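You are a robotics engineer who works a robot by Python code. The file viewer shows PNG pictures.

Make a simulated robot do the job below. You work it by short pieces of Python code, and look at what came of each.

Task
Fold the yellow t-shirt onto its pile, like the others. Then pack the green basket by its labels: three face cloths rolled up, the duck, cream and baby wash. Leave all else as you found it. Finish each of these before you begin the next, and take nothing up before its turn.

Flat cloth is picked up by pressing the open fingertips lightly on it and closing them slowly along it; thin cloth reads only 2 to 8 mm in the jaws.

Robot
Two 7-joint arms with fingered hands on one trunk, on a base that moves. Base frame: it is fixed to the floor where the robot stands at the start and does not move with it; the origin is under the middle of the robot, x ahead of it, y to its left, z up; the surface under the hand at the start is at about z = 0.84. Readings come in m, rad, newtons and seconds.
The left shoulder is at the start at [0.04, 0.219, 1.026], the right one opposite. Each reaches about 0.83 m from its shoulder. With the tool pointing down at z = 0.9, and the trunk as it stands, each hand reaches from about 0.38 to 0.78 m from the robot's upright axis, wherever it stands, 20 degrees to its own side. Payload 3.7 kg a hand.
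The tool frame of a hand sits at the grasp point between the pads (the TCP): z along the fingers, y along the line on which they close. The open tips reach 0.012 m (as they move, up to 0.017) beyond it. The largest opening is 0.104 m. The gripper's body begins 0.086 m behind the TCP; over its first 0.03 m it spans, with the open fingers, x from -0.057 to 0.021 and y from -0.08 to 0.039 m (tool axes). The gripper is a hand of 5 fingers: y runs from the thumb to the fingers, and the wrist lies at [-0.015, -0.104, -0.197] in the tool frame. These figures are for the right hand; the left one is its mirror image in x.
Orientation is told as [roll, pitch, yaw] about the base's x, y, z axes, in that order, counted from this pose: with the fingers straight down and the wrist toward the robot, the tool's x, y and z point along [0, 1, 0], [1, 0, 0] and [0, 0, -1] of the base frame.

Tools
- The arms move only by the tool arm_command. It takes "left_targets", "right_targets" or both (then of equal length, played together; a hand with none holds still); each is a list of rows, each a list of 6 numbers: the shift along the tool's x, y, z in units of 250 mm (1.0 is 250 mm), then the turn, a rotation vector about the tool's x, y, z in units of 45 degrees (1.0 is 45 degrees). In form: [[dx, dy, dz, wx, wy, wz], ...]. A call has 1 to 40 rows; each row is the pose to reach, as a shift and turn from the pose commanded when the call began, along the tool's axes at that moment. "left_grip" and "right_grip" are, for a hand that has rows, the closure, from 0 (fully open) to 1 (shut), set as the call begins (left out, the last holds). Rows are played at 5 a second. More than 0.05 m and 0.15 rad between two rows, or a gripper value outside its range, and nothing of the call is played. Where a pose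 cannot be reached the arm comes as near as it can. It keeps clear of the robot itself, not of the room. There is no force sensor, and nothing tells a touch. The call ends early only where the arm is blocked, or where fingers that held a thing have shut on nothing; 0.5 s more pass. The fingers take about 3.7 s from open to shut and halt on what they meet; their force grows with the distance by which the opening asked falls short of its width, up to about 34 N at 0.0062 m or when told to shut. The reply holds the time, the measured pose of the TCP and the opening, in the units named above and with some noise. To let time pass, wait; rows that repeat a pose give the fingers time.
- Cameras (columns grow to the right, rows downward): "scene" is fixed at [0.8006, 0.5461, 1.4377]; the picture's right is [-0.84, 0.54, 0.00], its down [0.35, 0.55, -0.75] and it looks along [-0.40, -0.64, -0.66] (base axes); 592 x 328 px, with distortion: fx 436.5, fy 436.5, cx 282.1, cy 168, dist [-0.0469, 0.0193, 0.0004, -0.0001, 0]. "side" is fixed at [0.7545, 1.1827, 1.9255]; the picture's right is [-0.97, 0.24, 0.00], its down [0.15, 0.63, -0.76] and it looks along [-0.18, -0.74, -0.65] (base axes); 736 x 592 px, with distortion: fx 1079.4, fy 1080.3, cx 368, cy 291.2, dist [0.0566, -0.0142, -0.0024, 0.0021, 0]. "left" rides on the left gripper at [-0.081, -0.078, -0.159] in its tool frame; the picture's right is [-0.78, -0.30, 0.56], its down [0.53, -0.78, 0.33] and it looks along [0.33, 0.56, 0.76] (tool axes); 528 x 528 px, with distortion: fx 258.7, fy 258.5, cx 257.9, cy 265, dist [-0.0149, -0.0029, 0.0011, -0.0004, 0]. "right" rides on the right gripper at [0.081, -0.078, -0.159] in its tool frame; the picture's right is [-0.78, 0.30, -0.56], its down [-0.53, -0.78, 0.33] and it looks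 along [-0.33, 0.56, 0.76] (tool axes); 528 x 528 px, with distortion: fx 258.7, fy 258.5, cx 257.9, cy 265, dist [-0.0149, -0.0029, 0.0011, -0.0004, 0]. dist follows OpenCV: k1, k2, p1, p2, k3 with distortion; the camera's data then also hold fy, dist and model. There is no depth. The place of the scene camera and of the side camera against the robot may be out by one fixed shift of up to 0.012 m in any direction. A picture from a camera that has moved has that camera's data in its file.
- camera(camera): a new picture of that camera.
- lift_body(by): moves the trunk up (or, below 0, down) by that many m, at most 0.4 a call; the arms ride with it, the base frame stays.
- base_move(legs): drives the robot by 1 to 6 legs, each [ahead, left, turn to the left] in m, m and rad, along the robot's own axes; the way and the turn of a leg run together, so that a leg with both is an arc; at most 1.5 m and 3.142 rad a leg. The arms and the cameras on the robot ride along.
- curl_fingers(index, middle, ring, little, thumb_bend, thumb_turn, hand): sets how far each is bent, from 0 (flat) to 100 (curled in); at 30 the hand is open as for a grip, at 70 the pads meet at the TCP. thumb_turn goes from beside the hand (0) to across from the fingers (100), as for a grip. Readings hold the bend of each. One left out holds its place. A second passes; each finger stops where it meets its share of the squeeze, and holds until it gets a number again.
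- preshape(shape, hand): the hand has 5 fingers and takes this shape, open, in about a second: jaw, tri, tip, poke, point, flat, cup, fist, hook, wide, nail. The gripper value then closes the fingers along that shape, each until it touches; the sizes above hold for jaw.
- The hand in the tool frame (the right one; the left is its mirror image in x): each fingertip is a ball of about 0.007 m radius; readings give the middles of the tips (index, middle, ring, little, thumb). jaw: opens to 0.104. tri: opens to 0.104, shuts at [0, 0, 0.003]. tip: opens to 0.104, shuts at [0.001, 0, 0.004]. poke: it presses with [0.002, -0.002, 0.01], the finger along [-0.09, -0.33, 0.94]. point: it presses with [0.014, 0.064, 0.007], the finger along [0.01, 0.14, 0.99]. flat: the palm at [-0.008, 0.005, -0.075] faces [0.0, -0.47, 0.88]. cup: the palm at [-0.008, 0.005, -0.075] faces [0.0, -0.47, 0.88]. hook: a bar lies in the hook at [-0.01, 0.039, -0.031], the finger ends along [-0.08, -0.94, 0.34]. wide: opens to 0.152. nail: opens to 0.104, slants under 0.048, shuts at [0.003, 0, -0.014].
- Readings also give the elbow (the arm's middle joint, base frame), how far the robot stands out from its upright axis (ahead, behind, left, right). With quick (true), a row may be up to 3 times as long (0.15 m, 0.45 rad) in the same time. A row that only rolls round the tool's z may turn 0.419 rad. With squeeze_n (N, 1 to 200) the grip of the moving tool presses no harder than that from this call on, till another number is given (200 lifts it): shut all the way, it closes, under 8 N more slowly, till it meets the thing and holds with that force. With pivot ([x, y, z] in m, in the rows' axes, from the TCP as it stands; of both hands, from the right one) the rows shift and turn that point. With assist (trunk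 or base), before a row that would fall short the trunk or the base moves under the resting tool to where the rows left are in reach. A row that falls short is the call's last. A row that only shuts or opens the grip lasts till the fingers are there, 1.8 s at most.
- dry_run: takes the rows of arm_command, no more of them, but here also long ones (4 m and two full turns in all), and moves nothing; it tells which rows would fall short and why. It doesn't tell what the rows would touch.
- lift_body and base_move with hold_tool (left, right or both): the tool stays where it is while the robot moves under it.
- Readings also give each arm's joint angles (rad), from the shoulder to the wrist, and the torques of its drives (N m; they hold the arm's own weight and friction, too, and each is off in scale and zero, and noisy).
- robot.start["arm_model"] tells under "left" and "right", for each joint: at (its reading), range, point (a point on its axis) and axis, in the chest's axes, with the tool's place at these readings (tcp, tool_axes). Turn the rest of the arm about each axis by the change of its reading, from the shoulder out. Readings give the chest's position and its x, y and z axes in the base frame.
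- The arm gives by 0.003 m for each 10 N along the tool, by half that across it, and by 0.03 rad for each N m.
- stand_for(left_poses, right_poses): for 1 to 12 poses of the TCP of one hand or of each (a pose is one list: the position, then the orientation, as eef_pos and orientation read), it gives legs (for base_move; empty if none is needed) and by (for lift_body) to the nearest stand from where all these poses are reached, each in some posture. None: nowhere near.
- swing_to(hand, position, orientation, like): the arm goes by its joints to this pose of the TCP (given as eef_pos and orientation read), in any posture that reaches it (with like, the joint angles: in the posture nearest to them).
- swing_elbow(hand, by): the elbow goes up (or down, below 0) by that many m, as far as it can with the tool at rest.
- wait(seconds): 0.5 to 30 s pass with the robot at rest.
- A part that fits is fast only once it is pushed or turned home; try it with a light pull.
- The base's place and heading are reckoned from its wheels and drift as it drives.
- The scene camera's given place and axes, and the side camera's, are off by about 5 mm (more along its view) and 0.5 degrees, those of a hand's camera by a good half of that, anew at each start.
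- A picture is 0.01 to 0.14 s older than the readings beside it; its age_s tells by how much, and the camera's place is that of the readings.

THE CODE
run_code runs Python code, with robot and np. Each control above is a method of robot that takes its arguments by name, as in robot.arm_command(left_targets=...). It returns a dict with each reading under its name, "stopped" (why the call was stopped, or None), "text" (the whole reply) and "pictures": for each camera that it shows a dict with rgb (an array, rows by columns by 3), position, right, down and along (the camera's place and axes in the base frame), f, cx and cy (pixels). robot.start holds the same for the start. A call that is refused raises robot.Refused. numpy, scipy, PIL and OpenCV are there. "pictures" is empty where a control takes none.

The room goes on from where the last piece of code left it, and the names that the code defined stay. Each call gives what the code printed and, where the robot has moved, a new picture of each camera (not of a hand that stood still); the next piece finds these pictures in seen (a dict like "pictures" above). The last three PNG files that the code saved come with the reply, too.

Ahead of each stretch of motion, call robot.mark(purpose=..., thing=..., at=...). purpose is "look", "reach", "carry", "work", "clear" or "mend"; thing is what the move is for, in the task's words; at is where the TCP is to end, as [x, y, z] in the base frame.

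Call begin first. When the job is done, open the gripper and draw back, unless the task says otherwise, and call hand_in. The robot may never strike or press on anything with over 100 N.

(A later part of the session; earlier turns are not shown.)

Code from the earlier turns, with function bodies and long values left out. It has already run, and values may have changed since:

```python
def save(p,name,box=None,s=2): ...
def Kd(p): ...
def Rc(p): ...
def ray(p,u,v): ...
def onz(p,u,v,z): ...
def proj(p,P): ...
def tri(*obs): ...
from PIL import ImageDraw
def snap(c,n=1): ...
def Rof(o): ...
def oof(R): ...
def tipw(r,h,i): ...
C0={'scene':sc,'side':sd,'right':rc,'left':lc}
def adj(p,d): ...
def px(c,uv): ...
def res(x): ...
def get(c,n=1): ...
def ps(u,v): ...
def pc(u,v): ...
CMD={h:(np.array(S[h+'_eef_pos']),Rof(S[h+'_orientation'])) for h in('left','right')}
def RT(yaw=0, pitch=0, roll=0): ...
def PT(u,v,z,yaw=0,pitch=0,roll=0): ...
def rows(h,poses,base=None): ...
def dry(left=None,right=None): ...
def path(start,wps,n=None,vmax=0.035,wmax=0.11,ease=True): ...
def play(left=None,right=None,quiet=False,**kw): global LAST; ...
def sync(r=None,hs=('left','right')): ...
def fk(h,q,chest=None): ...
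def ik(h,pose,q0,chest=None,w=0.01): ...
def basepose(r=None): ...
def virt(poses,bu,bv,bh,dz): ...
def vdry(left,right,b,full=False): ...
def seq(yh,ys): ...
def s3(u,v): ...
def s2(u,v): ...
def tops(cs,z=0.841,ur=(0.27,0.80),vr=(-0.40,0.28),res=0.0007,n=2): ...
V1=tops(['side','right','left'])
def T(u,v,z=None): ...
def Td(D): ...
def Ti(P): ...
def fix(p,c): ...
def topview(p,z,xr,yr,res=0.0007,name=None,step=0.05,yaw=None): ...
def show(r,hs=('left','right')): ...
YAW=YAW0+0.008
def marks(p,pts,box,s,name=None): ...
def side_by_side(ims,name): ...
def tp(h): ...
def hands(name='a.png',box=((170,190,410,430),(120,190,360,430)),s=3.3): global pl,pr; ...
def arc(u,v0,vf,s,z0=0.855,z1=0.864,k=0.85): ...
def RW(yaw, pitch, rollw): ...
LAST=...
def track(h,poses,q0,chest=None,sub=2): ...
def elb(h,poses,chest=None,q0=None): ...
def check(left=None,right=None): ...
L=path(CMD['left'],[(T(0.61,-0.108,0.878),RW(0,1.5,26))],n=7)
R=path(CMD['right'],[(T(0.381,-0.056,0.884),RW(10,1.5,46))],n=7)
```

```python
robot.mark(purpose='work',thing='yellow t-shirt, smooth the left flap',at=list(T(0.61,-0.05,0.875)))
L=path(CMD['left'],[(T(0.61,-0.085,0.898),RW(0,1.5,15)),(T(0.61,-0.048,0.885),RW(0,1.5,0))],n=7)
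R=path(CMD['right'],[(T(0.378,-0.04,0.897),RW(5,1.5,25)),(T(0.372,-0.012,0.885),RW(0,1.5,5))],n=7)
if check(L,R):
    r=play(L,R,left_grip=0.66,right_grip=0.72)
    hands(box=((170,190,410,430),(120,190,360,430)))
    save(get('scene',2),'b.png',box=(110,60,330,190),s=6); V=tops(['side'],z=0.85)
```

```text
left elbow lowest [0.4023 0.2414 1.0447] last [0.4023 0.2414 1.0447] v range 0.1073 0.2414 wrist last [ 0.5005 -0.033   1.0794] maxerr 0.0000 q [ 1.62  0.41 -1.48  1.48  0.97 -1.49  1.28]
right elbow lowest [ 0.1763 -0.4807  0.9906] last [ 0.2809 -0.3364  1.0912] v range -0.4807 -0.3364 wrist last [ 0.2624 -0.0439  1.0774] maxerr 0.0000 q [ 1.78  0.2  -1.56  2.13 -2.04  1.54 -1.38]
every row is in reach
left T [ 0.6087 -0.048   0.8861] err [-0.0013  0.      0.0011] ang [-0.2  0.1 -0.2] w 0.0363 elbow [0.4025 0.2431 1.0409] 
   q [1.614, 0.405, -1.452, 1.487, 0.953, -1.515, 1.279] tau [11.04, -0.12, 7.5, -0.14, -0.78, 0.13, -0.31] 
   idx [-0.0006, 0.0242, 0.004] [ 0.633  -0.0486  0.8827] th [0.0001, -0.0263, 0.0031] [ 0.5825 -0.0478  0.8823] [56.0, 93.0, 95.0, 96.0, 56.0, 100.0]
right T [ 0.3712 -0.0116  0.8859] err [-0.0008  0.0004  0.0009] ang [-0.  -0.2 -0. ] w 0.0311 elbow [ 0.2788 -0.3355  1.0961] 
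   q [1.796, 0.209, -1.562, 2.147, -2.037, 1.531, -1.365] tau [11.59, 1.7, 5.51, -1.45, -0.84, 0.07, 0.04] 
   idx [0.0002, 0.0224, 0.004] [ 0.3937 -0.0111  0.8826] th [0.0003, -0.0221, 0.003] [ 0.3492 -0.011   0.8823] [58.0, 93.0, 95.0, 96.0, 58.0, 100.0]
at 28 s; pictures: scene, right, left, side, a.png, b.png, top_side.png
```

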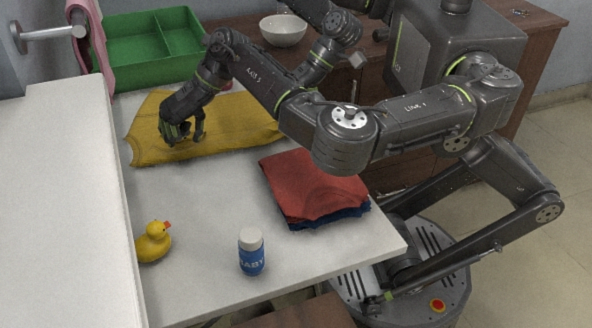

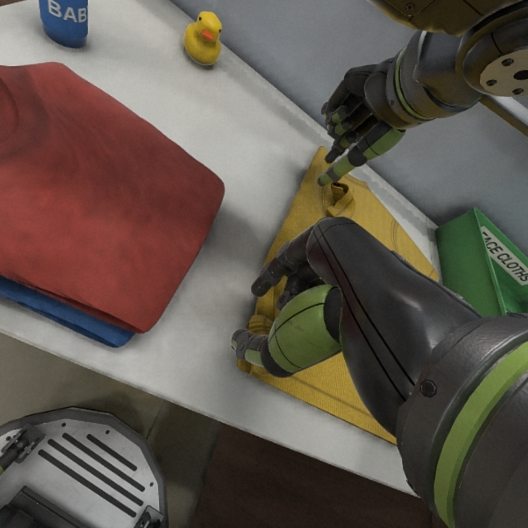

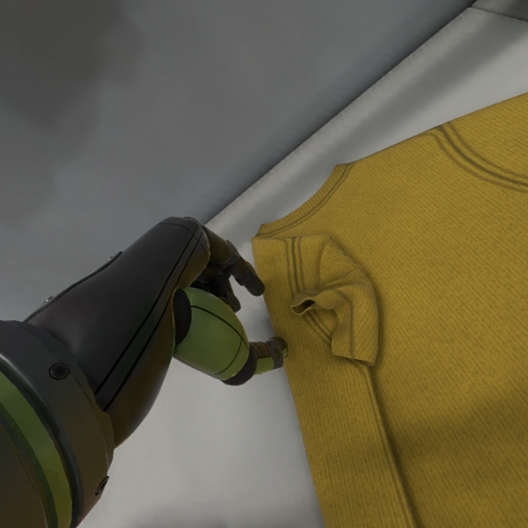

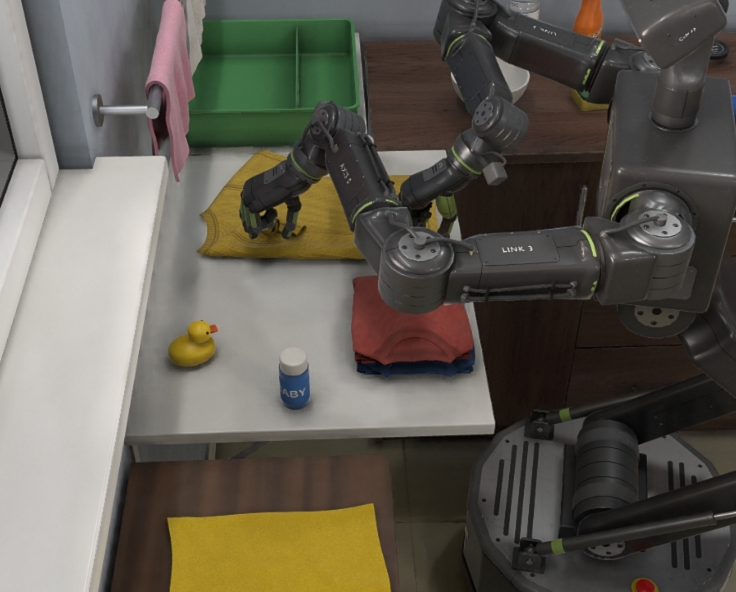

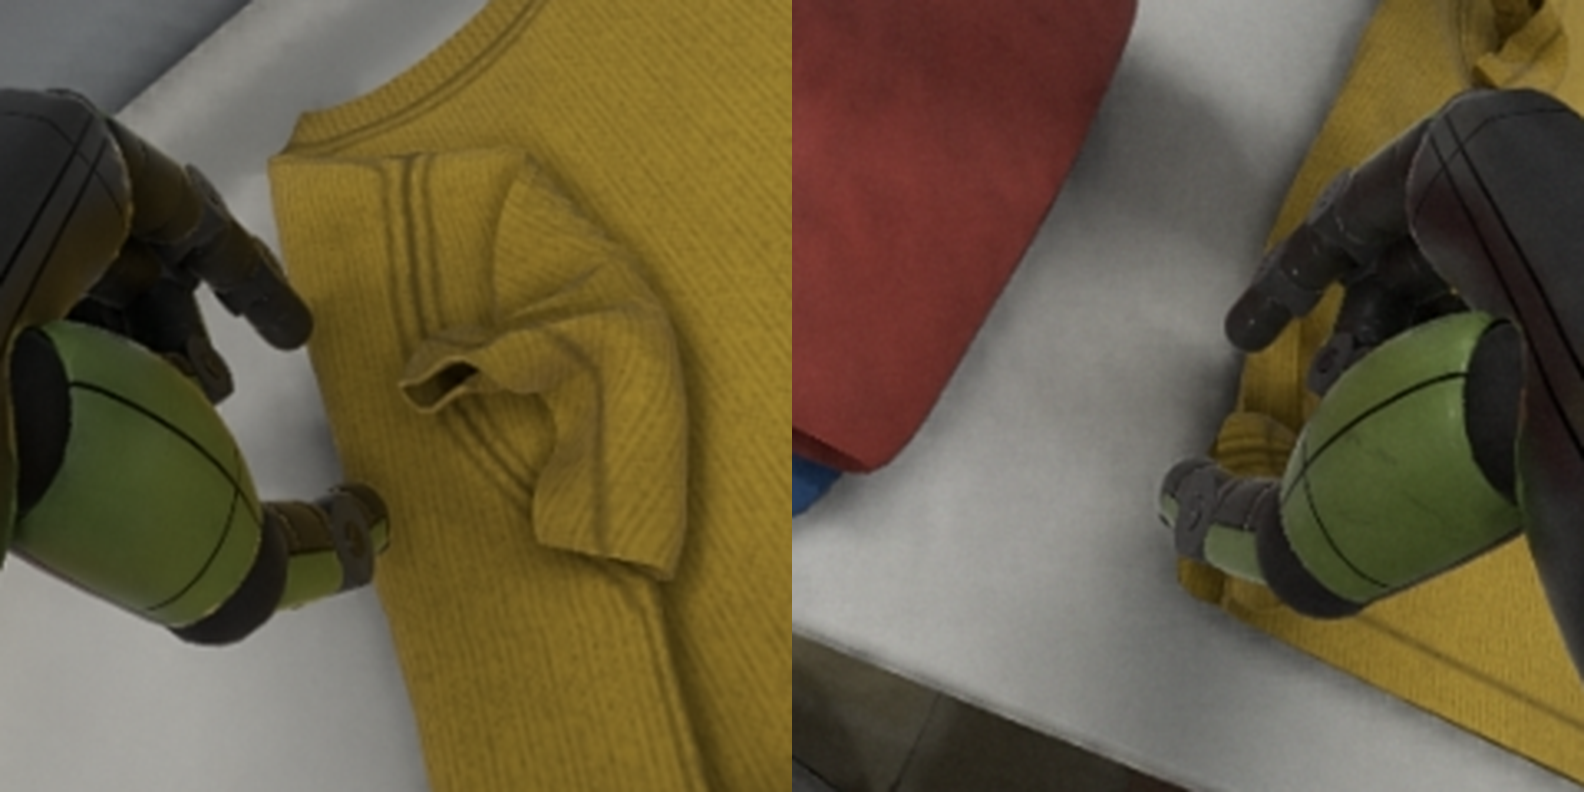

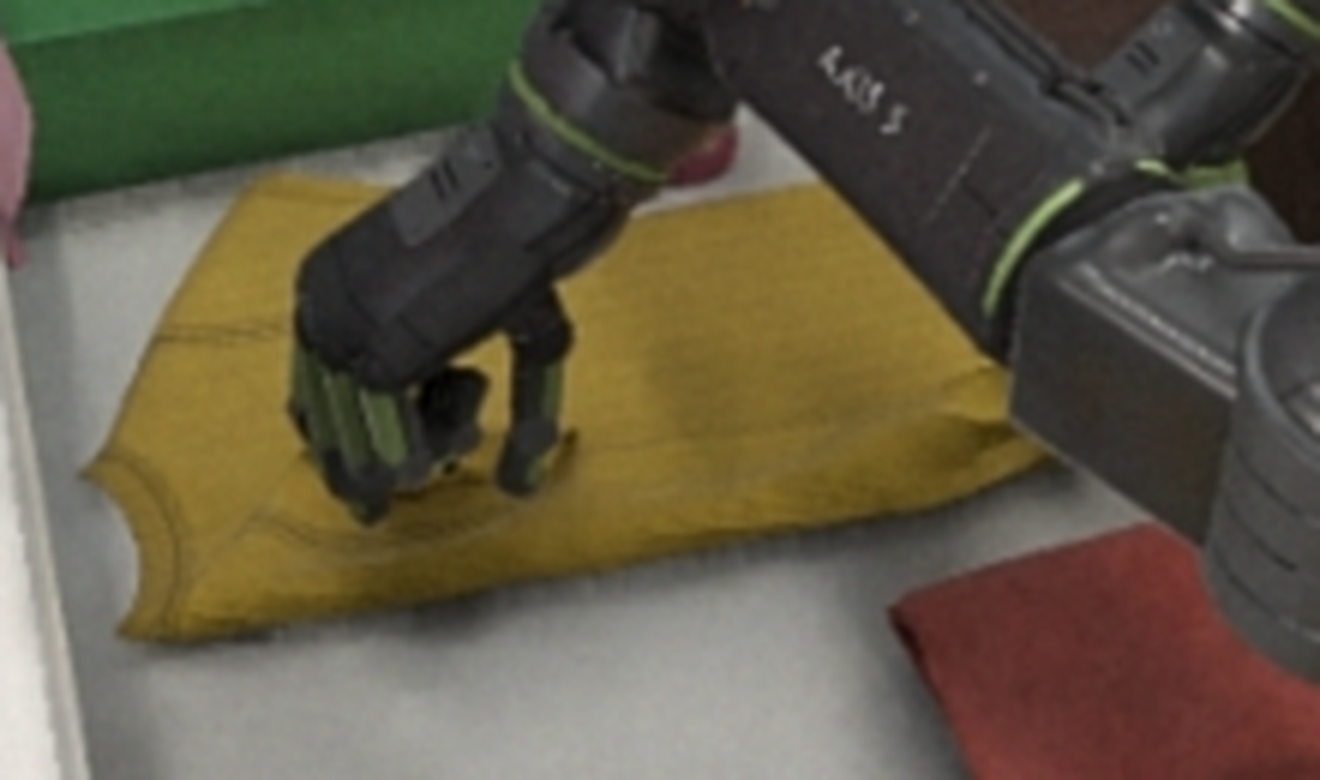

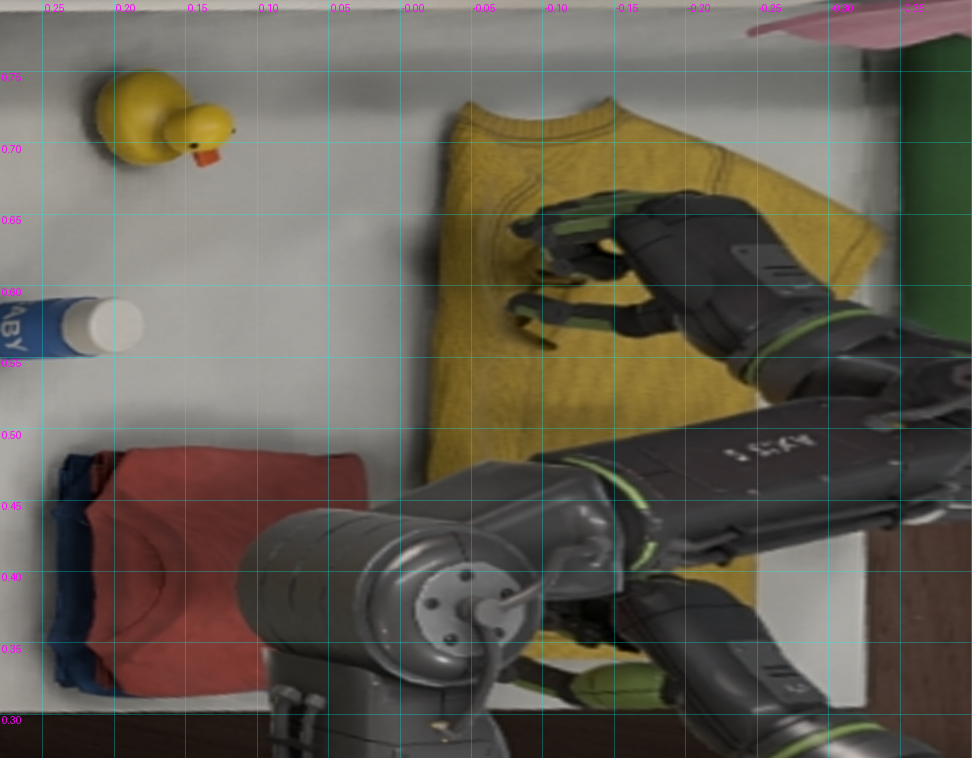

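```python
L=path(CMD['left'],[PT(0.602,-0.056,0.863,0,1.5),PT(0.602,-0.09,0.861,0,1.5),PT(0.604,-0.175,0.862,0,1.5),PT(0.60,-0.19,0.89,0,1.5)],n=16)
R=path(CMD['right'],[PT(0.366,-0.016,0.867,0,1.5),PT(0.366,-0.05,0.865,0,1.5),PT(0.364,-0.075,0.862,0,1.5),PT(0.362,-0.115,0.862,0,1.5),PT(0.362,-0.13,0.89,0,1.5)],n=16)
if check(L,R):
    r=play(L,R,left_grip=0.84,right_grip=0.88)
    hands(box=((100,130,460,490),(70,130,430,490)),s=2.2)
    save(get('scene',2),'b.png',box=(110,60,330,190),s=6); V=tops(['side'],z=0.844)
```

```text
left elbow lowest [0.4044 0.2271 1.0291] last [0.3861 0.097  1.0489] v range 0.097 0.2412 wrist last [ 0.4905 -0.175   1.0844] maxerr 0.0001 q [ 1.64 -0.06 -1.46  0.99  0.93 -1.48  1.26]
right elbow lowest [ 0.2337 -0.4194  1.0857] last [ 0.2155 -0.4357  1.0997] v range -0.4357 -0.3224 wrist last [ 0.2524 -0.1451  1.0844] maxerr 0.0000 q [ 1.85  0.58 -1.6   2.33 -1.99  1.48 -1.57]
every row is in reach
clock: 30.6
left_eef_pos: [0.5614, -0.2736, 0.8628]
left_orientation: [0.0, -0.026, -0.192]
left_width: 0.0152
left_shape: tip
left_bend: [64.0, 93.0, 95.0, 96.0, 65.0, 100.0]
left_fingertips: [[0.0005, 0.0149, 0.0041], [0.0098, -0.0038, -0.0469], [0.0245, -0.0069, -0.0549], [0.036, -0.0082, -0.0623], [-0.0002, -0.0162, 0.0033]]
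left_joint angles: [1.607, 0.051, -1.506, 1.133, 0.927, -1.464, 1.314]
left_joint torques: [11.21, 1.13, 6.52, 0.56, -1.04, 0.25, -0.24]
left_elbow: [0.414, 0.054, 1.037]
right_eef_pos: [0.3346, -0.1708, 0.8632]
right_orientation: [0.007, -0.031, -0.188]
right_width: 0.0056
right_shape: tip
right_bend: [70.0, 96.0, 98.0, 99.0, 68.0, 100.0]
right_fingertips: [[0.0005, 0.0086, 0.004], [-0.0079, -0.0025, -0.0508], [-0.025, -0.0072, -0.0593], [-0.0366, -0.0078, -0.065], [0.0003, -0.0078, 0.0018]]
right_joint angles: [1.796, 0.482, -1.642, 2.327, -2.084, 1.501, -1.471]
right_joint torques: [10.8, -0.09, 4.58, -1.35, -0.81, 0.16, 0.01]
right_elbow: [0.1569, -0.4489, 1.0872]
left joints allow a turn about the tool's z of: [1.745, -0.698]
right joints allow a turn about the tool's z of: [1.92, -1.047]
trunk travel left (down, up): [-0.261, 0.21]
robot x, y, heading: [0.0021, 0.0007, -0.411]
stands out: [0.67, 0.41, 0.28, 0.41]
chest position: [0.0014, -0.0021, 1.0235]
chest axes: [[0.9163, -0.4006, -0.0021], [0.4006, 0.9163, 0.0013], [0.0014, -0.0021, 1.0]]
stopped in row 12 (left hand): the held thing left the tool; the commanded pose is now the measured one
STOPPED stopped in row 12 (left hand): the held thing left the tool; the commanded pose is now the measured one
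left T [ 0.6028 -0.1631  0.8628] err [ 0.0028  0.0269 -0.0272] ang [ 0.   0.  -0.2] w 0.0152 elbow [0.3965 0.1309 1.037 ] 
   q [1.607, 0.051, -1.506, 1.133, 0.927, -1.464, 1.314] tau [11.21, 1.13, 6.52, 0.56, -1.04, 0.25, -0.24] 
   idx [0.0005, 0.0149, 0.0041] [ 0.6178 -0.1627  0.8591] th [-0.0002, -0.0162, 0.0033] [ 0.5867 -0.1633  0.8591] [64.0, 93.0, 95.0, 96.0, 65.0, 100.0]
right T [ 0.3608 -0.1048  0.8632] err [-0.0012  0.0252 -0.0268] ang [ 0.3 -0.3  0.1] w 0.0056 elbow [ 0.2385 -0.4114  1.0872] 
   q [1.796, 0.482, -1.642, 2.327, -2.084, 1.501, -1.471] tau [10.8, -0.09, 4.58, -1.35, -0.81, 0.16, 0.01] 
   idx [0.0005, 0.0086, 0.004] [ 0.3695 -0.1043  0.8595] th [0.0003, -0.0078, 0.0018] [ 0.353  -0.1045  0.8612] [70.0, 96.0, 98.0, 99.0, 68.0, 100.0]
at 31 s; pictures: scene, right, left, side, a.png, b.png, top_side.png
```

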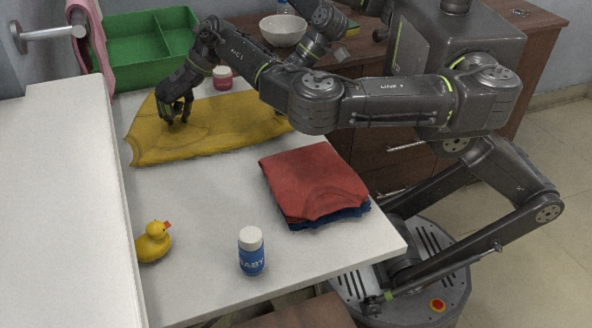

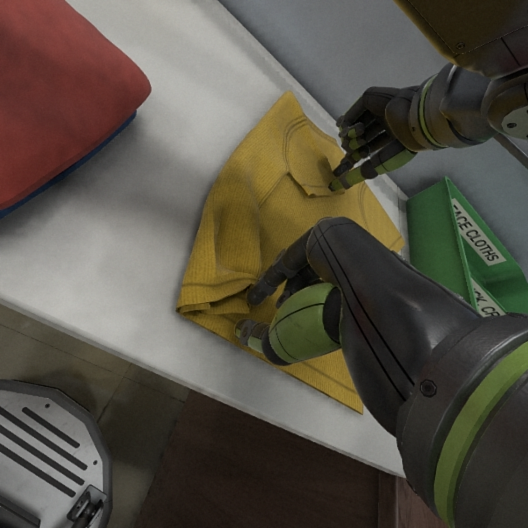

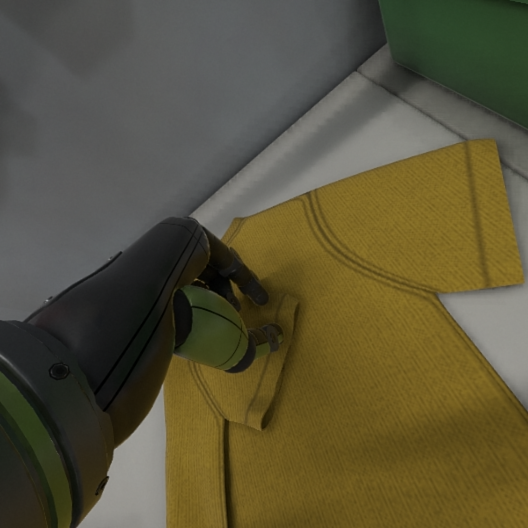

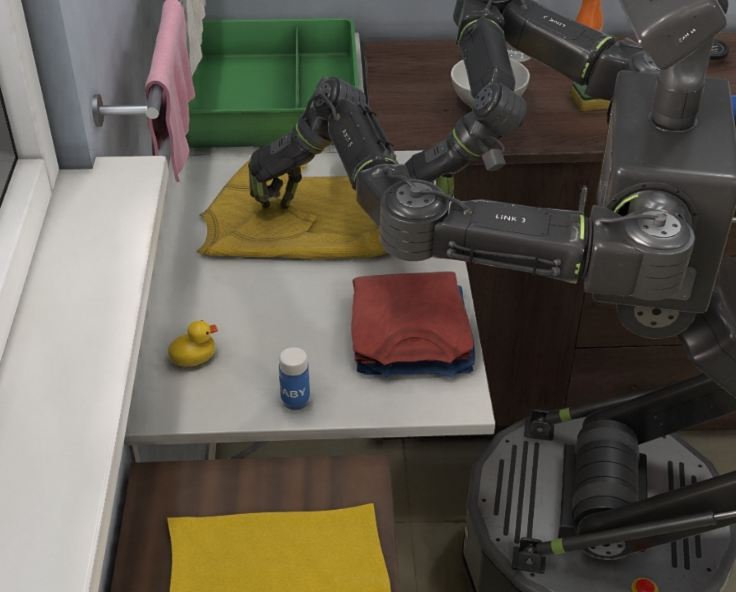

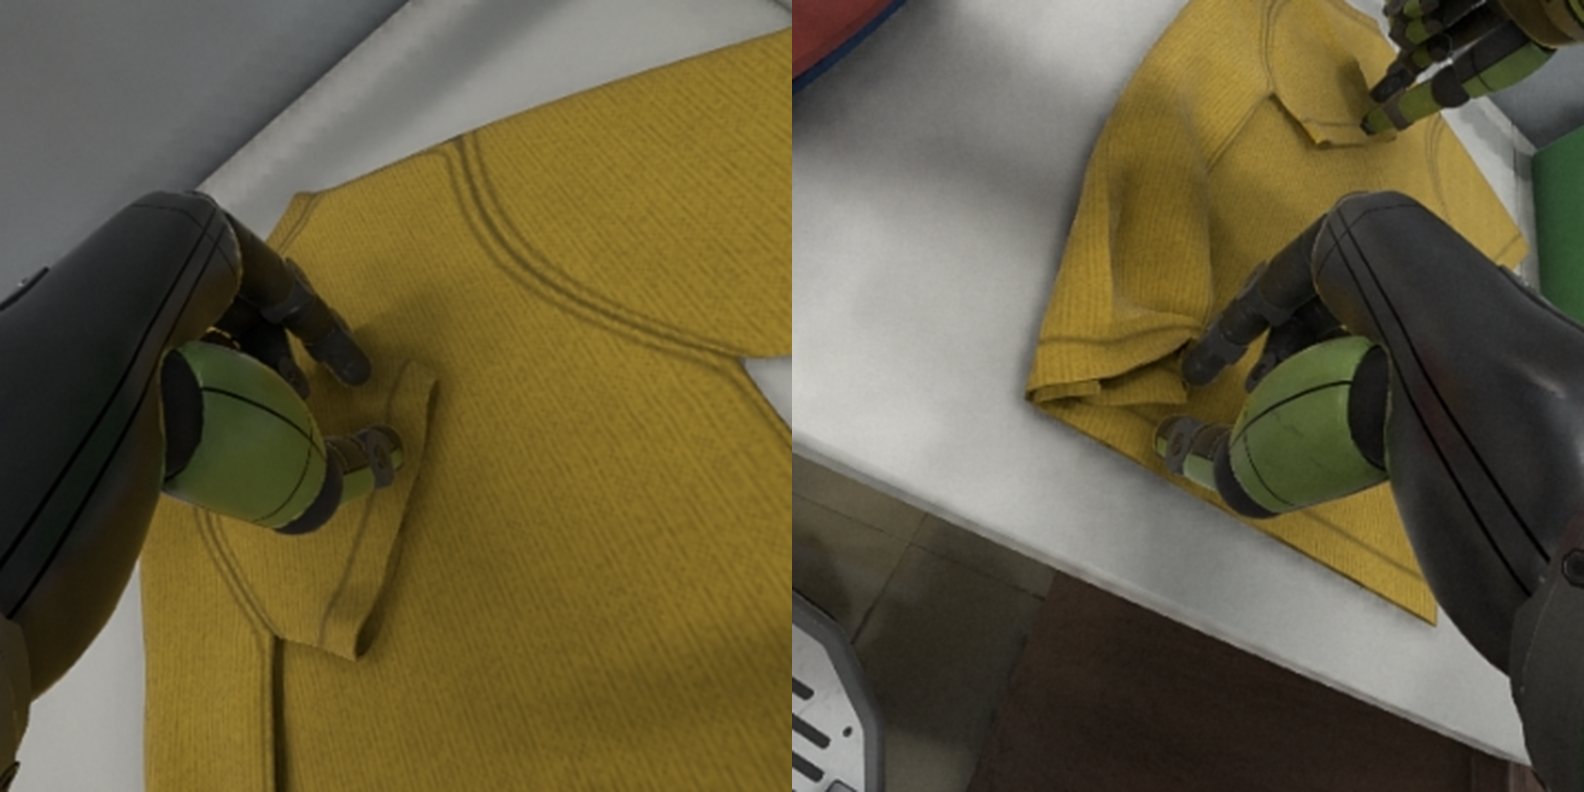

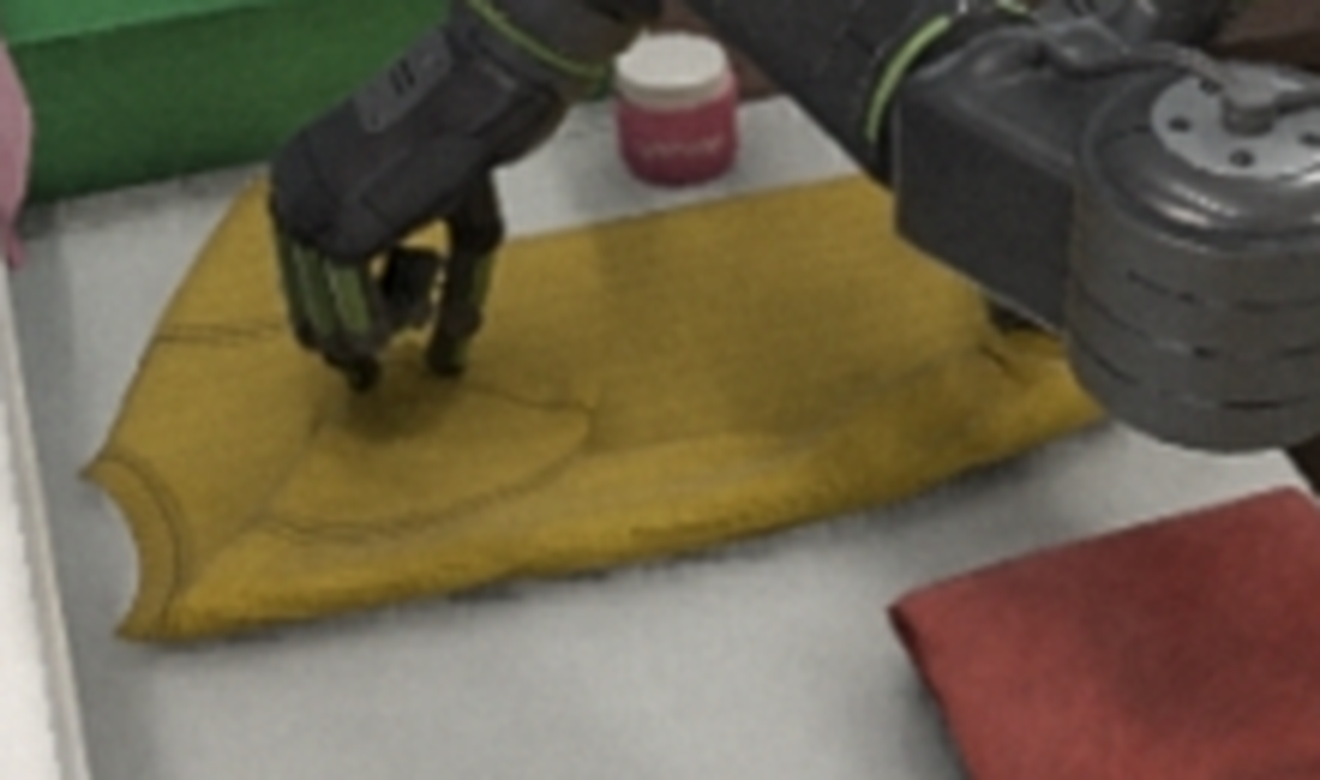

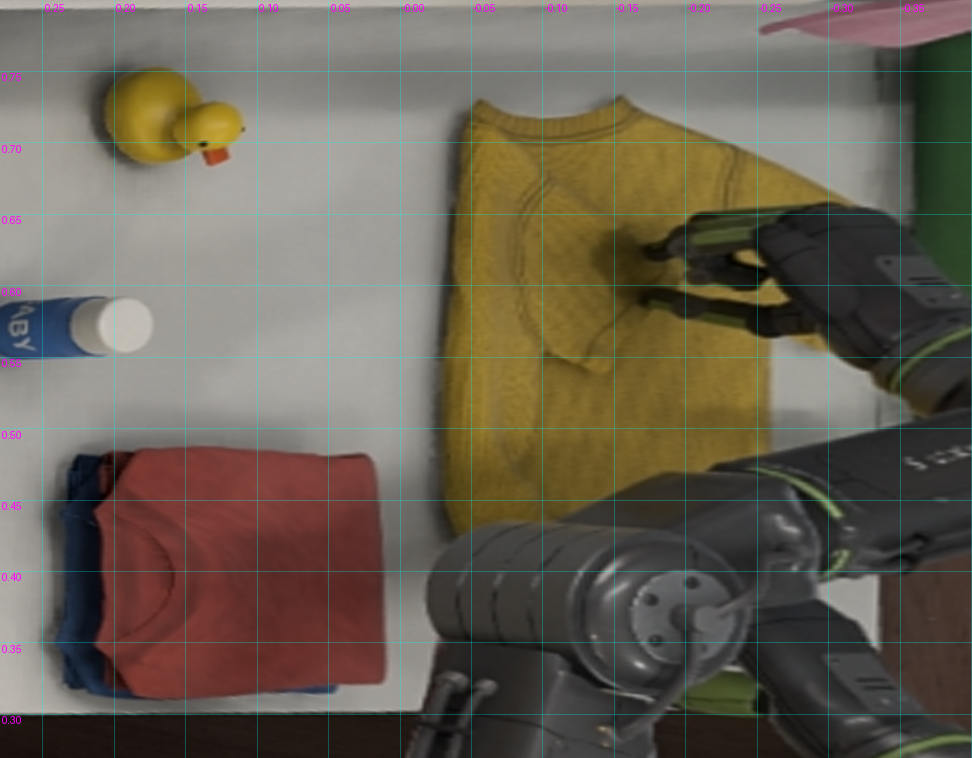

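```python
sync()
_play=play
def play(left=None,right=None,quiet=False,**kw):
    global LAST
    n=max(len(left or []),len(right or []))
    L={'left':left,'right':right}
    for h in L:
        if L[h]: L[h]=list(L[h])+[L[h][-1]]*(n-len(L[h]))
    for i in range(0,n,40):
        a=dict(kw)
        for h in L:
            if L[h]: a[h+'_targets']=rows(h,L[h][i:i+40])
        r=robot.arm_command(**a); LAST=r
        for h in L:
            if L[h]: CMD[h]=L[h][min(i+39,n-1)]
        if r.get('stopped'):
            print('STOPPED:',r['stopped']); sync(r,[h for h in L if L[h]]); break
    if not quiet: show(r,[h for h in L if L[h]])
    return r
sd=get('side',4); sc=get('scene',4); pr=get('right',3); pl=get('left',2)
def grid(p,box,s,name=None,step=10):
    im=marks(p,[],box,s); d=ImageDraw.Draw(im,'RGBA')
    for x in range((box[0]//step+1)*step,box[2],step):
        X=(x-box[0]+.5)*s; d.line([(X,0),(X,6)],fill=(255,0,255,255)); d.line([(X,0),(X,im.height)],fill=(0,255,255,35))
        if x%(2*step)==0: d.text((X+1,6),str(x),fill=(255,0,255,255))
    for y in range((box[1]//step+1)*step,box[3],step):
        Y=(y-box[1]+.5)*s; d.line([(0,Y),(6,Y)],fill=(255,0,255,255)); d.line([(0,Y),(im.width,Y)],fill=(0,255,255,35))
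        if y%(2*step)==0: d.text((7,Y),str(y),fill=(255,0,255,255))
    if name: im.save(name)
    return im
grid(V1['side'],(170,5,390,180),6,'a.png'); grid(sc,(80,0,250,105),8,'b.png'); grid(pr,(385,160,528,330),6,'c.png')
```

```text
at 31 s; pictures: a.png, b.png, c.png
```

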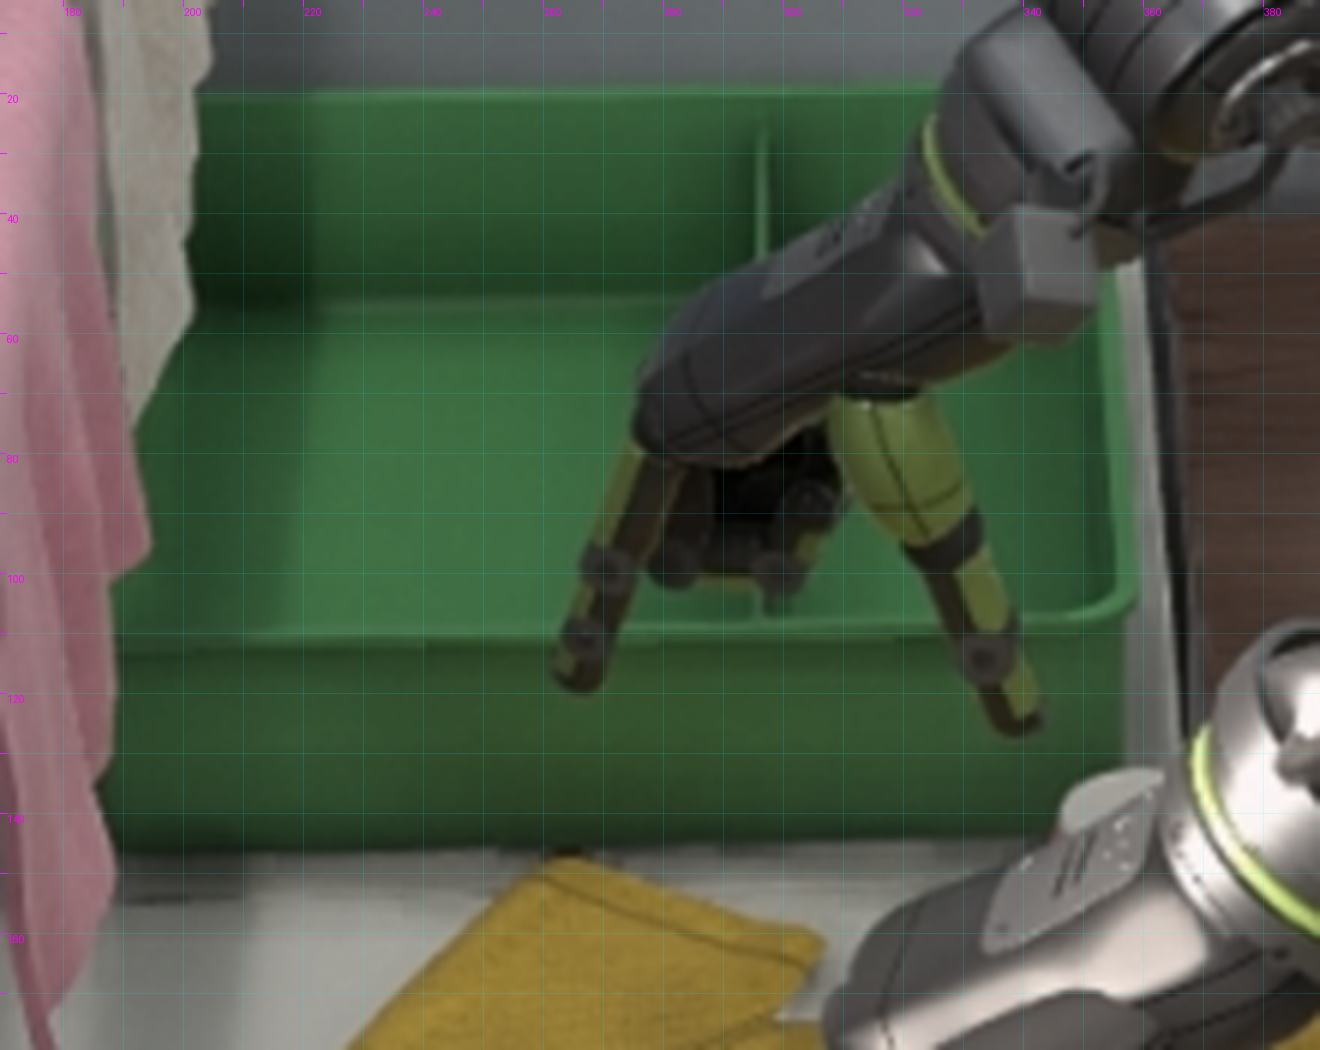

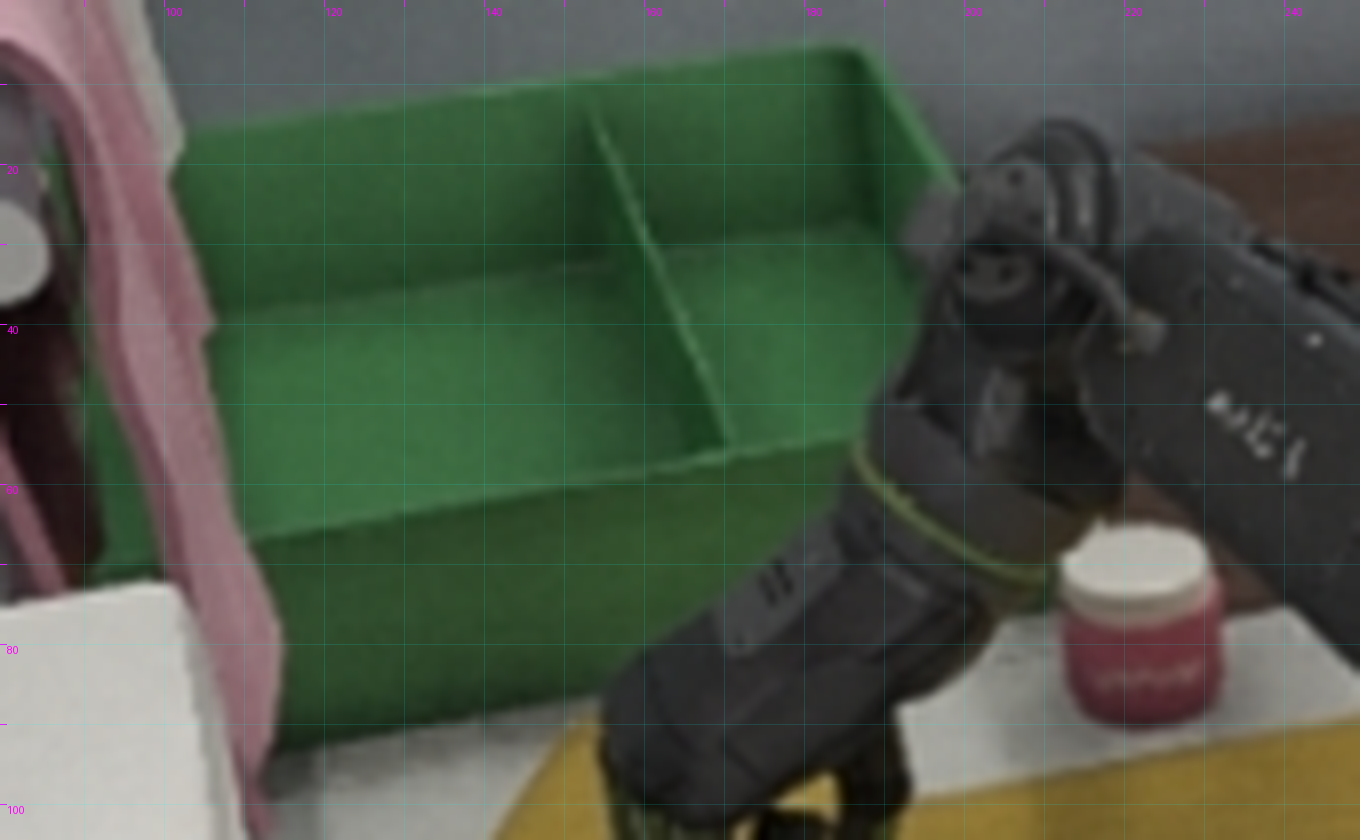

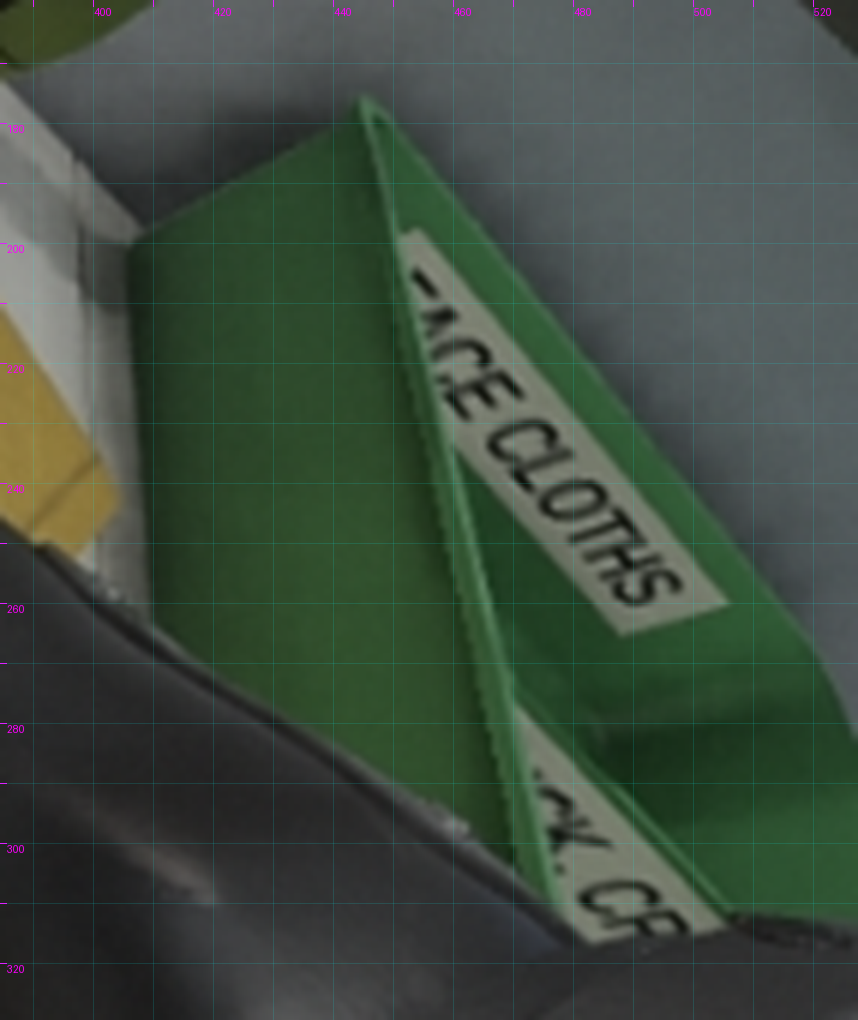

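```python
def onv(p,u,v,vv):
    o,r=ray(p,u,v); O=Ti(o); D=np.array([np.cos(YAW)*r[0]+np.sin(YAW)*r[1],-np.sin(YAW)*r[0]+np.cos(YAW)*r[1],r[2]]); return (O+D*(vv-O[1])/D[1]).round(4)
def onu(p,u,v,uu):
    o,r=ray(p,u,v); O=Ti(o); D=np.array([np.cos(YAW)*r[0]+np.sin(YAW)*r[1],-np.sin(YAW)*r[0]+np.cos(YAW)*r[1],r[2]]); return (O+D*(uu-O[0])/D[0]).round(4)
for z in(0.90,0.91,0.92,0.93):
    print(z,'rim L side',Ti(onz(sd,250,110.5,z)),'scene',Ti(onz(sc,150,60.5,z)),'right',Ti(onz(pr,445,176,z)),Ti(onz(pr,462,250,z)),'| rim R',Ti(onz(sd,300,19.5,z)),Ti(onz(sc,160,8.5,z)))
for z in (0.83,0.838,0.845):
    print(z,'foot',Ti(onz(sd,240,146,z)),Ti(onz(sc,140,88.5,z)),Ti(onz(pr,406,201,z)),Ti(onz(pr,409,260,z)),'| floor R',Ti(onz(sd,260,54.5,z)),Ti(onz(sc,140,34,z)))
print('jar top',Ti(tri((sc,221.3,69.5),(C0 and fix(C0['side'],'side'),360,140))[0]))
print('corner near-left',Ti(onz(sd,358,106,0.915)),'div',Ti(onz(sd,296.5,26,0.905)),Ti(onz(sc,153.5,12,0.905)),Ti(onz(sc,170.5,55,0.905)),Ti(onz(sd,298,105,0.905)))
```

```text
0.9 rim L side [ 0.6548 -0.3889  0.9   ] scene [ 0.6277 -0.3951  0.9   ] right [ 0.8836 -0.4379  0.9   ] [ 0.6477 -0.429   0.9   ] | rim R [ 0.5675 -0.7395  0.9   ] [ 0.5464 -0.7477  0.9   ]
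0.91 rim L side [ 0.6533 -0.3723  0.91  ] scene [ 0.6287 -0.3749  0.91  ] right [ 0.8335 -0.4038  0.91  ] [ 0.6171 -0.3957  0.91  ] | rim R [ 0.567  -0.7194  0.91  ] [ 0.5489 -0.721   0.91  ]
0.92 rim L side [ 0.6519 -0.3557  0.92  ] scene [ 0.6297 -0.3546  0.92  ] right [ 0.7833 -0.3698  0.92  ] [ 0.5864 -0.3624  0.92  ] | rim R [ 0.5664 -0.6994  0.92  ] [ 0.5514 -0.6942  0.92  ]
0.93 rim L side [ 0.6505 -0.339   0.93  ] scene [ 0.6307 -0.3344  0.93  ] right [ 0.7332 -0.3357  0.93  ] [ 0.5557 -0.3291  0.93  ] | rim R [ 0.5658 -0.6793  0.93  ] [ 0.5539 -0.6675  0.93  ]
0.83 foot [ 0.6778 -0.3816  0.83  ] [ 0.6684 -0.3848  0.83  ] [ 0.8108 -0.3962  0.83  ] [ 0.6302 -0.3886  0.83  ] | floor R [ 0.6533 -0.7261  0.83  ] [ 0.6252 -0.7359  0.83  ]
0.838 foot [ 0.6766 -0.3692  0.838 ] [ 0.6686 -0.3706  0.838 ] [ 0.7884 -0.3807  0.838 ] [ 0.6154 -0.3734  0.838 ] | floor R [ 0.6523 -0.7112  0.838 ] [ 0.626  -0.7171  0.838 ]
0.845 foot [ 0.6755 -0.3584  0.845 ] [ 0.6688 -0.3582  0.845 ] [ 0.7689 -0.3671  0.845 ] [ 0.6024 -0.3601  0.845 ] | floor R [ 0.6514 -0.6981  0.845 ] [ 0.6266 -0.7007  0.845 ]
jar top [ 0.4592 -0.3087  0.885 ]
corner near-left [ 0.4604 -0.3722  0.915 ] div [ 0.5741 -0.7015  0.905 ] [ 0.5716 -0.7122  0.905 ] [ 0.5728 -0.3971  0.905 ] [ 0.5682 -0.3965  0.905 ]
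at 31 s; pictures: none, as the robot has not moved
```

```python
robot.mark(purpose='reach',thing='yellow t-shirt, right sleeve and hem corner',at=list(T(0.612,-0.30,0.88)))
L=path(CMD['left'],[PT(0.602,-0.17,0.885,0,1.5),PT(0.56,-0.05,0.93,-5),PT(0.43,0.0,0.94,-10),PT(0.385,-0.09,0.93,-10)],n=18)
R=path(CMD['right'],[PT(0.361,-0.125,0.875,0,1.5),PT(0.37,-0.2,0.92,0),PT(0.48,-0.29,0.95,0),PT(0.60,-0.30,0.915,0,1.5),PT(0.612,-0.30,0.882,0,1.5)],n=18)
print(np.round([np.linalg.norm((a[0]+a[1]@[-0.081,-0.078,-0.159])-(b[0]+b[1]@[0.081,-0.078,-0.159])) for a,b in zip(L,R)],2))
if check(L,R):
    r=play(L,R,left_grip=0.70,right_grip=0.66)
    hands(box=((100,130,460,490),(70,130,430,490)),s=2.2); V=tops(['side','left'],z=0.843)
```

```text
[0.32 0.31 0.28 0.25 0.22 0.2  0.17 0.15 0.13 0.12 0.14 0.17 0.19 0.22
 0.23 0.24 0.24 0.25]
left elbow lowest [0.3937 0.1203 1.0462] last [0.3996 0.2093 1.0829] v range 0.1203 0.3157 wrist last [ 0.2848 -0.0571  1.1272] maxerr 0.0000 q [ 1.75  0.3  -1.37  2.09  1.2  -1.86  1.73]
right elbow lowest [ 0.2326 -0.4287  1.0559] last [ 0.2326 -0.4287  1.0559] v range -0.501 -0.4278 wrist last [ 0.5023 -0.3151  1.0764] maxerr 0.0000 q [ 1.69  0.54 -1.6   1.22 -1.82  1.04 -2.59]
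every row is in reach
left T [ 0.3846 -0.0891  0.9297] err [-0.0004  0.0009 -0.0003] ang [0.2 0.1 0.2] w 0.0318 elbow [0.39   0.2172 1.1198] 
   q [1.881, 0.314, -1.487, 2.087, 1.29, -1.738, 1.78] tau [8.23, 1.55, 6.69, -1.59, -0.79, -0.04, -0.24] 
   idx [-0.0004, 0.0225, 0.004] [ 0.4067 -0.0934  0.9256] th [0.0002, -0.0245, 0.0026] [ 0.3605 -0.0847  0.9272] [57.0, 93.0, 95.0, 96.0, 59.0, 100.0]
right T [ 0.6115 -0.2999  0.8821] err [-0.0005  0.0001  0.0001] ang [-0.1  0.1 -0.2] w 0.0333 elbow [ 0.2318 -0.428   1.056 ] 
   q [1.686, 0.543, -1.587, 1.237, -1.829, 1.054, -2.588] tau [17.45, 0.3, 5.62, -0.49, -0.4, -0.51, 0.11] 
   idx [0.0001, 0.0244, 0.004] [ 0.636  -0.2999  0.8787] th [0.0002, -0.0258, 0.0026] [ 0.5858 -0.2997  0.8789] [56.0, 93.0, 95.0, 96.0, 57.0, 100.0]
at 35 s; pictures: scene, right, left, side, a.png, top_side.png, top_left.png
```

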